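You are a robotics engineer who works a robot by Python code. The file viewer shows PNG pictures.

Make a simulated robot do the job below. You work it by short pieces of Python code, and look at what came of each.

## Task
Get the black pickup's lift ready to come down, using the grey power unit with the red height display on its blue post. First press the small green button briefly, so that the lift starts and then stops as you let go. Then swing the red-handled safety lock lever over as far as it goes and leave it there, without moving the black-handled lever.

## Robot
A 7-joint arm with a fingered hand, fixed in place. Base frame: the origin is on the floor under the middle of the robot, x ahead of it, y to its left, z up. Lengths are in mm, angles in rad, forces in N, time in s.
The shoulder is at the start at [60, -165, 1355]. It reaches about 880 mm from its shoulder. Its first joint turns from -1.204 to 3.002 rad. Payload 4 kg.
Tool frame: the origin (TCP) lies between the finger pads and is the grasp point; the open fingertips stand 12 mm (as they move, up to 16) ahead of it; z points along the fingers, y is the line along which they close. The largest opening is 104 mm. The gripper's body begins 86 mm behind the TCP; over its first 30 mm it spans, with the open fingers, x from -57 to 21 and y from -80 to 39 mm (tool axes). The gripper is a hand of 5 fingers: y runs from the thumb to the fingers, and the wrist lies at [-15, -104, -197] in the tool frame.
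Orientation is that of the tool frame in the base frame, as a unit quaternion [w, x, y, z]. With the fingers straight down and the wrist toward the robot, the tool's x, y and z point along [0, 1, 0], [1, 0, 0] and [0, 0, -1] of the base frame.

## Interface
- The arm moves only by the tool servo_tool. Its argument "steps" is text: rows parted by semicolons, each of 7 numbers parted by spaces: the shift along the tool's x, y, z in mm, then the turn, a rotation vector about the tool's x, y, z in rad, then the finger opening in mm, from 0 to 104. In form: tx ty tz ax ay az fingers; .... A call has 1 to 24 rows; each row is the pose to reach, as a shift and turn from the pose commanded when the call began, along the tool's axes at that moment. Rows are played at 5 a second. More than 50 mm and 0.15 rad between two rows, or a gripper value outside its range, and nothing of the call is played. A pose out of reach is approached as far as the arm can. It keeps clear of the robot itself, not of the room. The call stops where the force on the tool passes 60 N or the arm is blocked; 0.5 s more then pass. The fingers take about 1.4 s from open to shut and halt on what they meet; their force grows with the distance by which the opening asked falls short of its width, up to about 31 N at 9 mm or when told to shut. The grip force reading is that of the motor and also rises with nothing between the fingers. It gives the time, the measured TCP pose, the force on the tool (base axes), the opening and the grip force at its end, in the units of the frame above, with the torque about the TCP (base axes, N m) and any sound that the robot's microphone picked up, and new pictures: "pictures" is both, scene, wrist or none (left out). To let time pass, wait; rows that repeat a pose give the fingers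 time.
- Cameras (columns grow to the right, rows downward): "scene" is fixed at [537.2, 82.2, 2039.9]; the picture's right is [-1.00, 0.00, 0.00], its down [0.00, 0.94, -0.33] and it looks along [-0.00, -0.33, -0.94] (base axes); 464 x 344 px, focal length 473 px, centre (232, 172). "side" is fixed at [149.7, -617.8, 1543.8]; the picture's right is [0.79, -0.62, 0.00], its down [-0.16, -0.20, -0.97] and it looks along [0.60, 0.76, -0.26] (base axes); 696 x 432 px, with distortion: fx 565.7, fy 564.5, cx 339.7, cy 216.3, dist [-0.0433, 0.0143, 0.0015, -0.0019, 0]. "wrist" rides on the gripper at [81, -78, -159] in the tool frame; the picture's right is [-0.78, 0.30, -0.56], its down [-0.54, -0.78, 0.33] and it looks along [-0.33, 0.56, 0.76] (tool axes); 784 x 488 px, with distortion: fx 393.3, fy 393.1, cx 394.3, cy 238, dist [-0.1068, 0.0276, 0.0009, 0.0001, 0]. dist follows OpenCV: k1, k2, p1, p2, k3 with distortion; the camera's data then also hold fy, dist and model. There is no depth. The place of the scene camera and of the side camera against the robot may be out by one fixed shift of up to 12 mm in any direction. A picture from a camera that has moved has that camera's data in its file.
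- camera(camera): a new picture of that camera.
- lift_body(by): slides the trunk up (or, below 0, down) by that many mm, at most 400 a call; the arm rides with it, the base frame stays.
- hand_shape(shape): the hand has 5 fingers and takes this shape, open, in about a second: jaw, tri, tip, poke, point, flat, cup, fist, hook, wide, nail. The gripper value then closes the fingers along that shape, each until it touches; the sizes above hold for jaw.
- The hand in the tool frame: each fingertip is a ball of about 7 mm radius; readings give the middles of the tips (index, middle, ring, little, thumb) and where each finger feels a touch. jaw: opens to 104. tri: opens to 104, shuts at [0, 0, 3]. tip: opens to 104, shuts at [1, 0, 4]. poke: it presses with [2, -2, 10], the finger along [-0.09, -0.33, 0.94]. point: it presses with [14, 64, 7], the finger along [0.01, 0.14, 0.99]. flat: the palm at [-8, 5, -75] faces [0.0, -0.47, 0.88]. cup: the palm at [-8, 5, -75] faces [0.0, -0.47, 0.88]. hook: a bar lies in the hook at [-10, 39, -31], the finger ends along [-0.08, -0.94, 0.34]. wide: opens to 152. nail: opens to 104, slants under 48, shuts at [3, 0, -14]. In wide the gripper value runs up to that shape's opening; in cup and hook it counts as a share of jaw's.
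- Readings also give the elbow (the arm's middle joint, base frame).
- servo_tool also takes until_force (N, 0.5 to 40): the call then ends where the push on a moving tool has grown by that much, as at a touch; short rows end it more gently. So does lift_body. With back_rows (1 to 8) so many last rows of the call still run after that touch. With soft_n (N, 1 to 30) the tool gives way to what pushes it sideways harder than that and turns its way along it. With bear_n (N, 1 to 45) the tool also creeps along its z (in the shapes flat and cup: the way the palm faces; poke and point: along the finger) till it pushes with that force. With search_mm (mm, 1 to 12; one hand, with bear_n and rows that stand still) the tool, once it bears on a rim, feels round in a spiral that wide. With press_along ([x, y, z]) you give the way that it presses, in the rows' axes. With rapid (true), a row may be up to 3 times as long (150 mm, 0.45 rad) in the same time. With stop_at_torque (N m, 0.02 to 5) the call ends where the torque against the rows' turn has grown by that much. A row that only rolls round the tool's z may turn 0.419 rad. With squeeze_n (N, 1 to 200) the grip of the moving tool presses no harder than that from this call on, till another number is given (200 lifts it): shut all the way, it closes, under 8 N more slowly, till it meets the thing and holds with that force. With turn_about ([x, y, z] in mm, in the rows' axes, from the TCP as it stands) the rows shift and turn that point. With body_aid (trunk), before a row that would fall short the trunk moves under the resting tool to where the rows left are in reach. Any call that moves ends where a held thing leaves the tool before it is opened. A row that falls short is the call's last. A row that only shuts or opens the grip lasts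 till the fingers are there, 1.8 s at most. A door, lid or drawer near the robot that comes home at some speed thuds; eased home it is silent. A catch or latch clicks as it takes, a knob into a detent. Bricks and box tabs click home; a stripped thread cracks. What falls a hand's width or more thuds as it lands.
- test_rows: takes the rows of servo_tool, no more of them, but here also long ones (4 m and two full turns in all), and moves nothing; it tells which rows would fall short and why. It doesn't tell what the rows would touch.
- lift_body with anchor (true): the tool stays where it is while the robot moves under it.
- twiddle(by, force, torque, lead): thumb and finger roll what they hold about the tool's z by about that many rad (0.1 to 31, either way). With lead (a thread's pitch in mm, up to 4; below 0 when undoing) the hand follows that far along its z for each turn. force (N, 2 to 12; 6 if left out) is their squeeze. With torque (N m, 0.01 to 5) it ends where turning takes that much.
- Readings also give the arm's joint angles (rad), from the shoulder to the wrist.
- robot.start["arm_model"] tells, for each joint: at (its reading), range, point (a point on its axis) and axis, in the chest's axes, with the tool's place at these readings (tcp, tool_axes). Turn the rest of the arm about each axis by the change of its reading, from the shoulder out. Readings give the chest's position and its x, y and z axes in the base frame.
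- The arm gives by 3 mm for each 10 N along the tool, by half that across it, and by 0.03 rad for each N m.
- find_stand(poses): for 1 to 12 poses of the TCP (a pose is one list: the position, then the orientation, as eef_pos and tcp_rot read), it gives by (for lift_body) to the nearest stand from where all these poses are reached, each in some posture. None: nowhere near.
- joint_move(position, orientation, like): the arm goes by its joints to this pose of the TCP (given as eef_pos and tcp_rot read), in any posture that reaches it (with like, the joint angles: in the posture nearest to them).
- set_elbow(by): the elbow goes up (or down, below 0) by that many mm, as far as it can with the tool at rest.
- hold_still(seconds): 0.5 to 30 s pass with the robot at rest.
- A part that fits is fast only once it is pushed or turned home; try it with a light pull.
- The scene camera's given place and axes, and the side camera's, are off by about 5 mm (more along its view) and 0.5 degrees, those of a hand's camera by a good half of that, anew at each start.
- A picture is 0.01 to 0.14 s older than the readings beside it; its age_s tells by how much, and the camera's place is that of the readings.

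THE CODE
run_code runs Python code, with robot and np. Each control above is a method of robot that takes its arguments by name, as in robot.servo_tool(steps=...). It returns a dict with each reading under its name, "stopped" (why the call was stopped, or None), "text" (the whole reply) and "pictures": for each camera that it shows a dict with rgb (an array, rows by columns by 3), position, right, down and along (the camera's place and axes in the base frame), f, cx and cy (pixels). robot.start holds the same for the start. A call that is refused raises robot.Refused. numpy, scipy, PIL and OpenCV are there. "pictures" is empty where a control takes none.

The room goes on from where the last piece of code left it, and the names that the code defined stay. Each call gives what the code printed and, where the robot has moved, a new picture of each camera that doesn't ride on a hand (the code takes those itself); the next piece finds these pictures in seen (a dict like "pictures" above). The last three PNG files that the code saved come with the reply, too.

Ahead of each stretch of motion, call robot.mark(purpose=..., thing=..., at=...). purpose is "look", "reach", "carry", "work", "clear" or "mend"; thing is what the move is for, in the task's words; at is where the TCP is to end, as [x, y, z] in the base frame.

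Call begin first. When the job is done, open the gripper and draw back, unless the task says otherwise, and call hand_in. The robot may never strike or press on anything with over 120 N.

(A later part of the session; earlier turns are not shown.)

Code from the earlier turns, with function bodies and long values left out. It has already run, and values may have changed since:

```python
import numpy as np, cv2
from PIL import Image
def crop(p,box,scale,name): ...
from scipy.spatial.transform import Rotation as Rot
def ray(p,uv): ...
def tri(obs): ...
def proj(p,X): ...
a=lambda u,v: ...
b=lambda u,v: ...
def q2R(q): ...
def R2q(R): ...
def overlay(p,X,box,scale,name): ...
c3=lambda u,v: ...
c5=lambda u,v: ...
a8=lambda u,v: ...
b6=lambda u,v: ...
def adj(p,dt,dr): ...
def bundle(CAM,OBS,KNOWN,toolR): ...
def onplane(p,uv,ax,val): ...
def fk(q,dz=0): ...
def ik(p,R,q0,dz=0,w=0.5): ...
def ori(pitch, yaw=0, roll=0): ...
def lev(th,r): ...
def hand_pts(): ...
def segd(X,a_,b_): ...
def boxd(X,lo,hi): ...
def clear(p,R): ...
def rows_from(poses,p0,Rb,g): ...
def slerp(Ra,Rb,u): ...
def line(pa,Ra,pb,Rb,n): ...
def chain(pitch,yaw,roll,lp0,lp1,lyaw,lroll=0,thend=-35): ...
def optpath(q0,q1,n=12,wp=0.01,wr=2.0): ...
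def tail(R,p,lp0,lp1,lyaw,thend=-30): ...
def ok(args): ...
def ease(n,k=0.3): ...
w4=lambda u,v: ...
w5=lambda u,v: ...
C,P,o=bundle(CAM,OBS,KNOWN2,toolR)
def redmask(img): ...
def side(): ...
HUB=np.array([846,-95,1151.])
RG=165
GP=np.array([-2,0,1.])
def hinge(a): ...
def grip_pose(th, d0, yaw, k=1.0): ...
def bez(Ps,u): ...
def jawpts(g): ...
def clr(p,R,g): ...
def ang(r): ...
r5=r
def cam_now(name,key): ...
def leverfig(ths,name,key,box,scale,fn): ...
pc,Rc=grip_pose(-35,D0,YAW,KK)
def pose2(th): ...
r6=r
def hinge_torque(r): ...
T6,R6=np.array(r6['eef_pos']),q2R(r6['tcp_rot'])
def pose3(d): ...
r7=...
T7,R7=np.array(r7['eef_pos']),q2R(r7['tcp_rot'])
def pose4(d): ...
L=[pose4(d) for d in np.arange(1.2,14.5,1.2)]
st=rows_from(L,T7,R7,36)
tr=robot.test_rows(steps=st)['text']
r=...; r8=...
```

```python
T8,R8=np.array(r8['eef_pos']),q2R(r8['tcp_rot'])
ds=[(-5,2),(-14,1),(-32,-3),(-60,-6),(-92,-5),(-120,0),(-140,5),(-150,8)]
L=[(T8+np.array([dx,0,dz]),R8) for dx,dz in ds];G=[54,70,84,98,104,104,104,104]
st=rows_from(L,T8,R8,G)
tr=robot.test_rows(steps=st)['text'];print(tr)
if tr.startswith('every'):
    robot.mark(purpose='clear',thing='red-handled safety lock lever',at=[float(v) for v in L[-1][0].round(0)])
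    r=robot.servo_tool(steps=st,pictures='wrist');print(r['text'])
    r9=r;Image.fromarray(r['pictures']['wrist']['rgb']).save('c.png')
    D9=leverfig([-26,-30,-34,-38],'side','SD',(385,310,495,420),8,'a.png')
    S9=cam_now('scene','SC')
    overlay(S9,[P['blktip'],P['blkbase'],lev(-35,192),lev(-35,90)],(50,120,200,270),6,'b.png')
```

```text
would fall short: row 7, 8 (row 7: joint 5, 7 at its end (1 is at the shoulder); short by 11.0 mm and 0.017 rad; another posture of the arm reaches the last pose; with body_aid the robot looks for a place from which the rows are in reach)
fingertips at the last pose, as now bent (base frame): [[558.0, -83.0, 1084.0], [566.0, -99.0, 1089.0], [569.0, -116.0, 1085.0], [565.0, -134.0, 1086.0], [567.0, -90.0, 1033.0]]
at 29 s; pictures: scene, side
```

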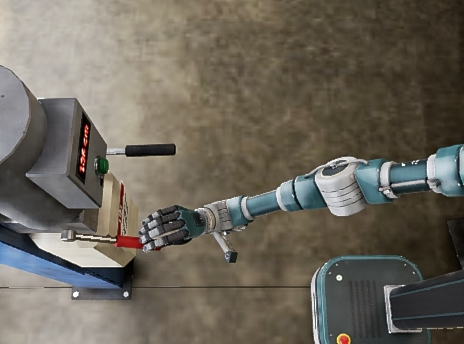

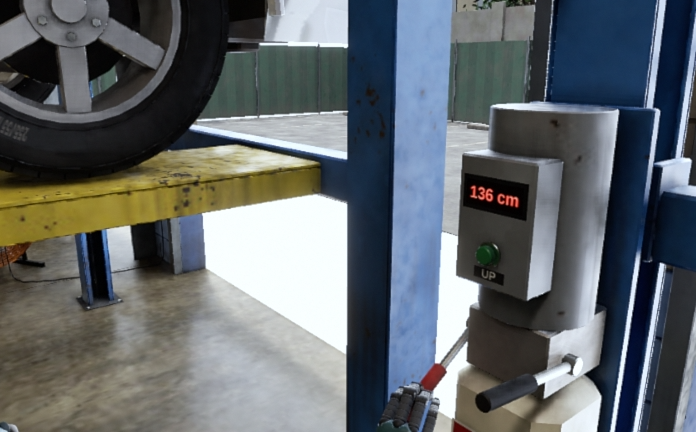

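```python
ch=None
for dyaw,dp in((8,0),(10,6),(14,8),(18,12)):
    L=[]
    for dx,dz in ds:
        u=max(0,(-dx-32)/118)
        L.append((T8+np.array([dx,12*u,dz]),Rot.from_euler('z',dyaw*u,degrees=True).as_matrix()@hinge(dp*u)@R8))
    st=rows_from(L,T8,R8,G)
    tr=robot.test_rows(steps=st)['text'];print(dyaw,dp,tr)
    if tr.startswith('every'): ch=st;break
if ch:
    robot.mark(purpose='clear',thing='red-handled safety lock lever',at=[float(v) for v in L[-1][0].round(0)])
    r=robot.servo_tool(steps=ch,pictures='wrist');print(r['text'])
    r9=r;Image.fromarray(r['pictures']['wrist']['rgb']).save('c.png')
    D9=leverfig([-26,-30,-34,-38],'side','SD',(385,310,495,420),8,'a.png')
    S9=cam_now('scene','SC')
    overlay(S9,[P['blktip'],P['blkbase'],lev(-35,192),lev(-35,90)],(50,120,200,270),6,'b.png')
```

```text
8 0 every row is in reach
fingertips at the last pose, as now bent (base frame): [[557.0, -72.0, 1084.0], [568.0, -86.0, 1088.0], [573.0, -102.0, 1085.0], [571.0, -121.0, 1086.0], [567.0, -77.0, 1033.0]]
clock: 31.7
eef_pos: [559.2, -79.6, 1057.8]
tcp_rot: [0.369, 0.302, 0.589, 0.652]
ft_force: [-0.4, 0.4, 0.2]
moment: [0.02, 0.02, 0.0]
gripper_width: 95.8
grip_force: 0.0
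shape: jaw
fingertips: [[6.5, 58.2, 2.5], [-11.4, 59.1, 4.2], [-27.9, 59.8, -0.1], [-42.4, 53.8, -17.2], [-0.3, -59.4, 2.0]]
joint angles: [0.232, 0.483, -0.682, 1.288, -2.723, -1.129, -3.021]
elbow: [145.5, -312.1, 1060.5]
joints allow a turn about the tool's z of: [1.571, 0.0]
trunk travel left (down, up): [-849.0, 61.0]
chest position: [2.4, -4.1, 1353.8]
chest axes: [[1.0, 0.0, -0.0018], [0.0, 1.0, 0.0023], [0.0018, -0.0023, 1.0]]
at 32 s; pictures: scene, side, c.png, a.png, b.png
```

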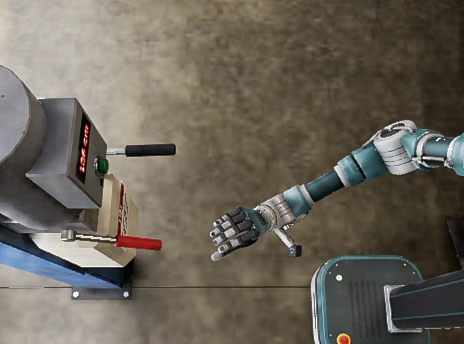

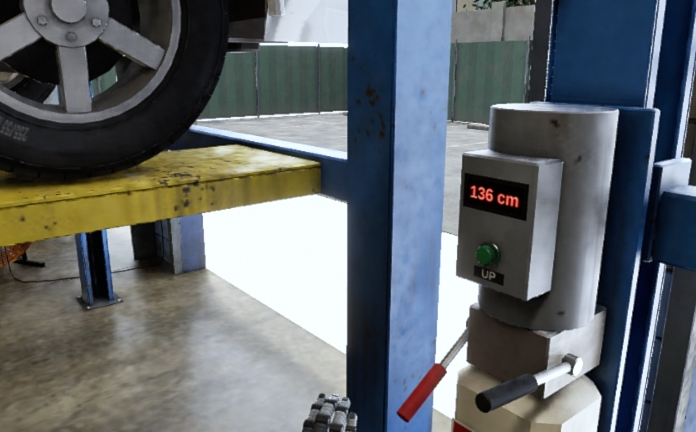

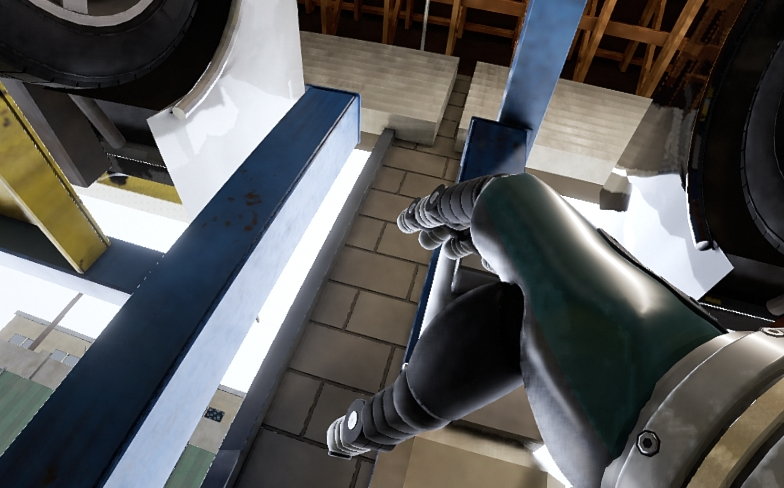

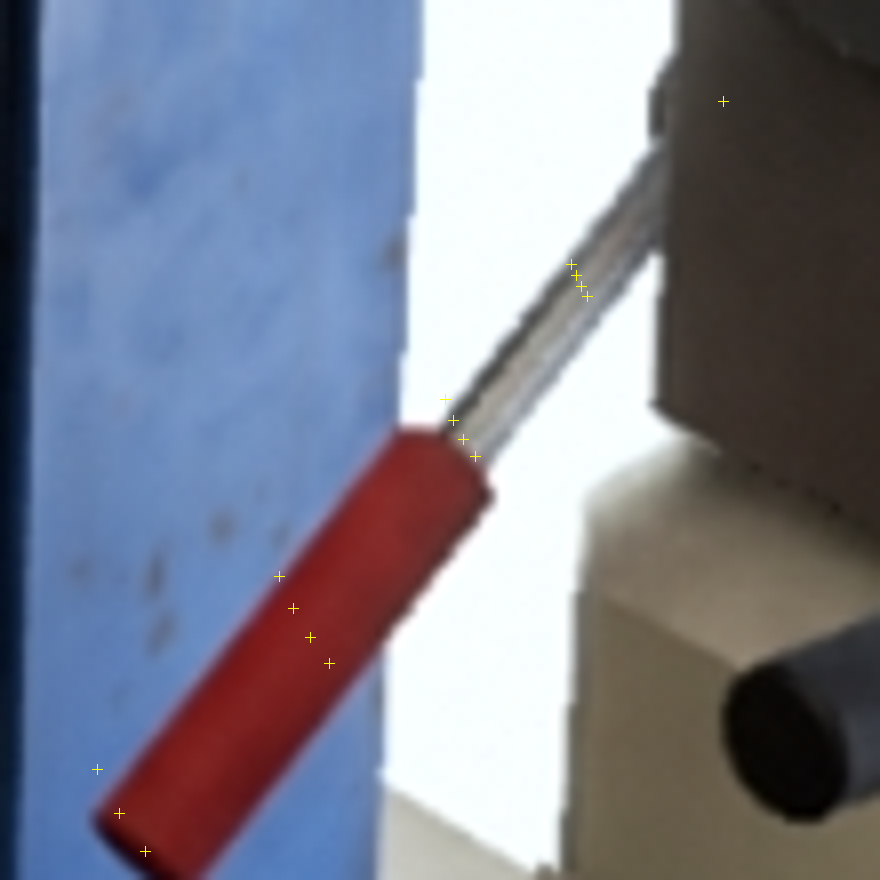

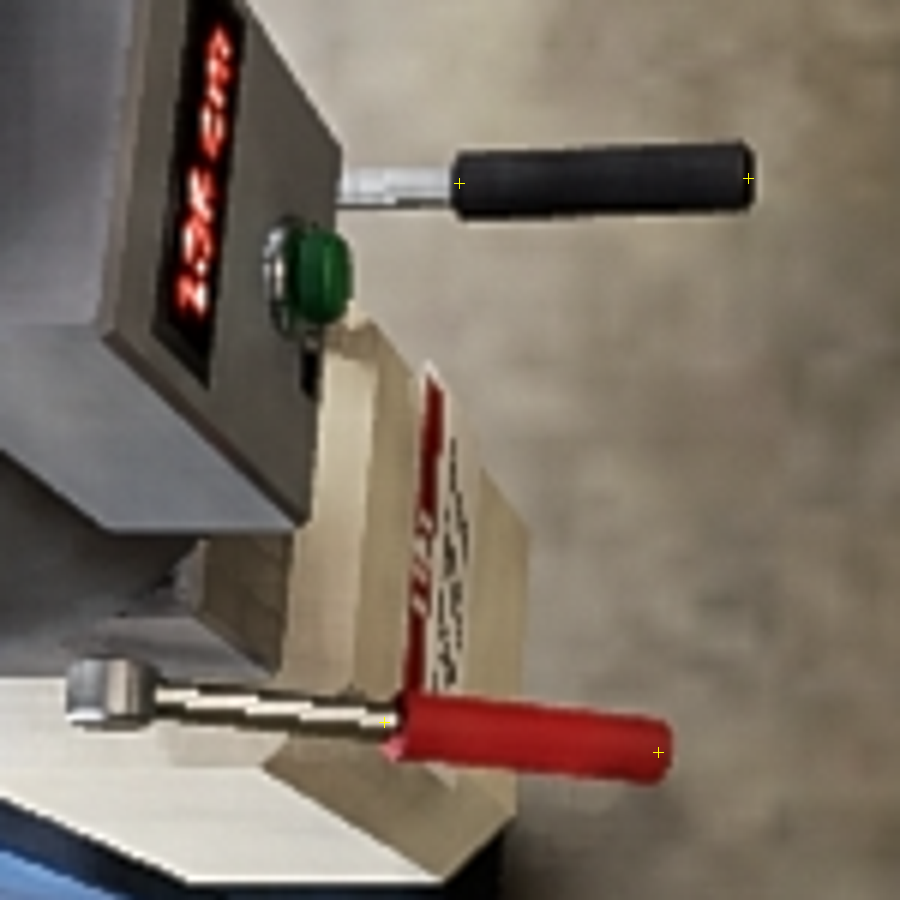

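Request:
hand_in()

```text
Handed in.
```

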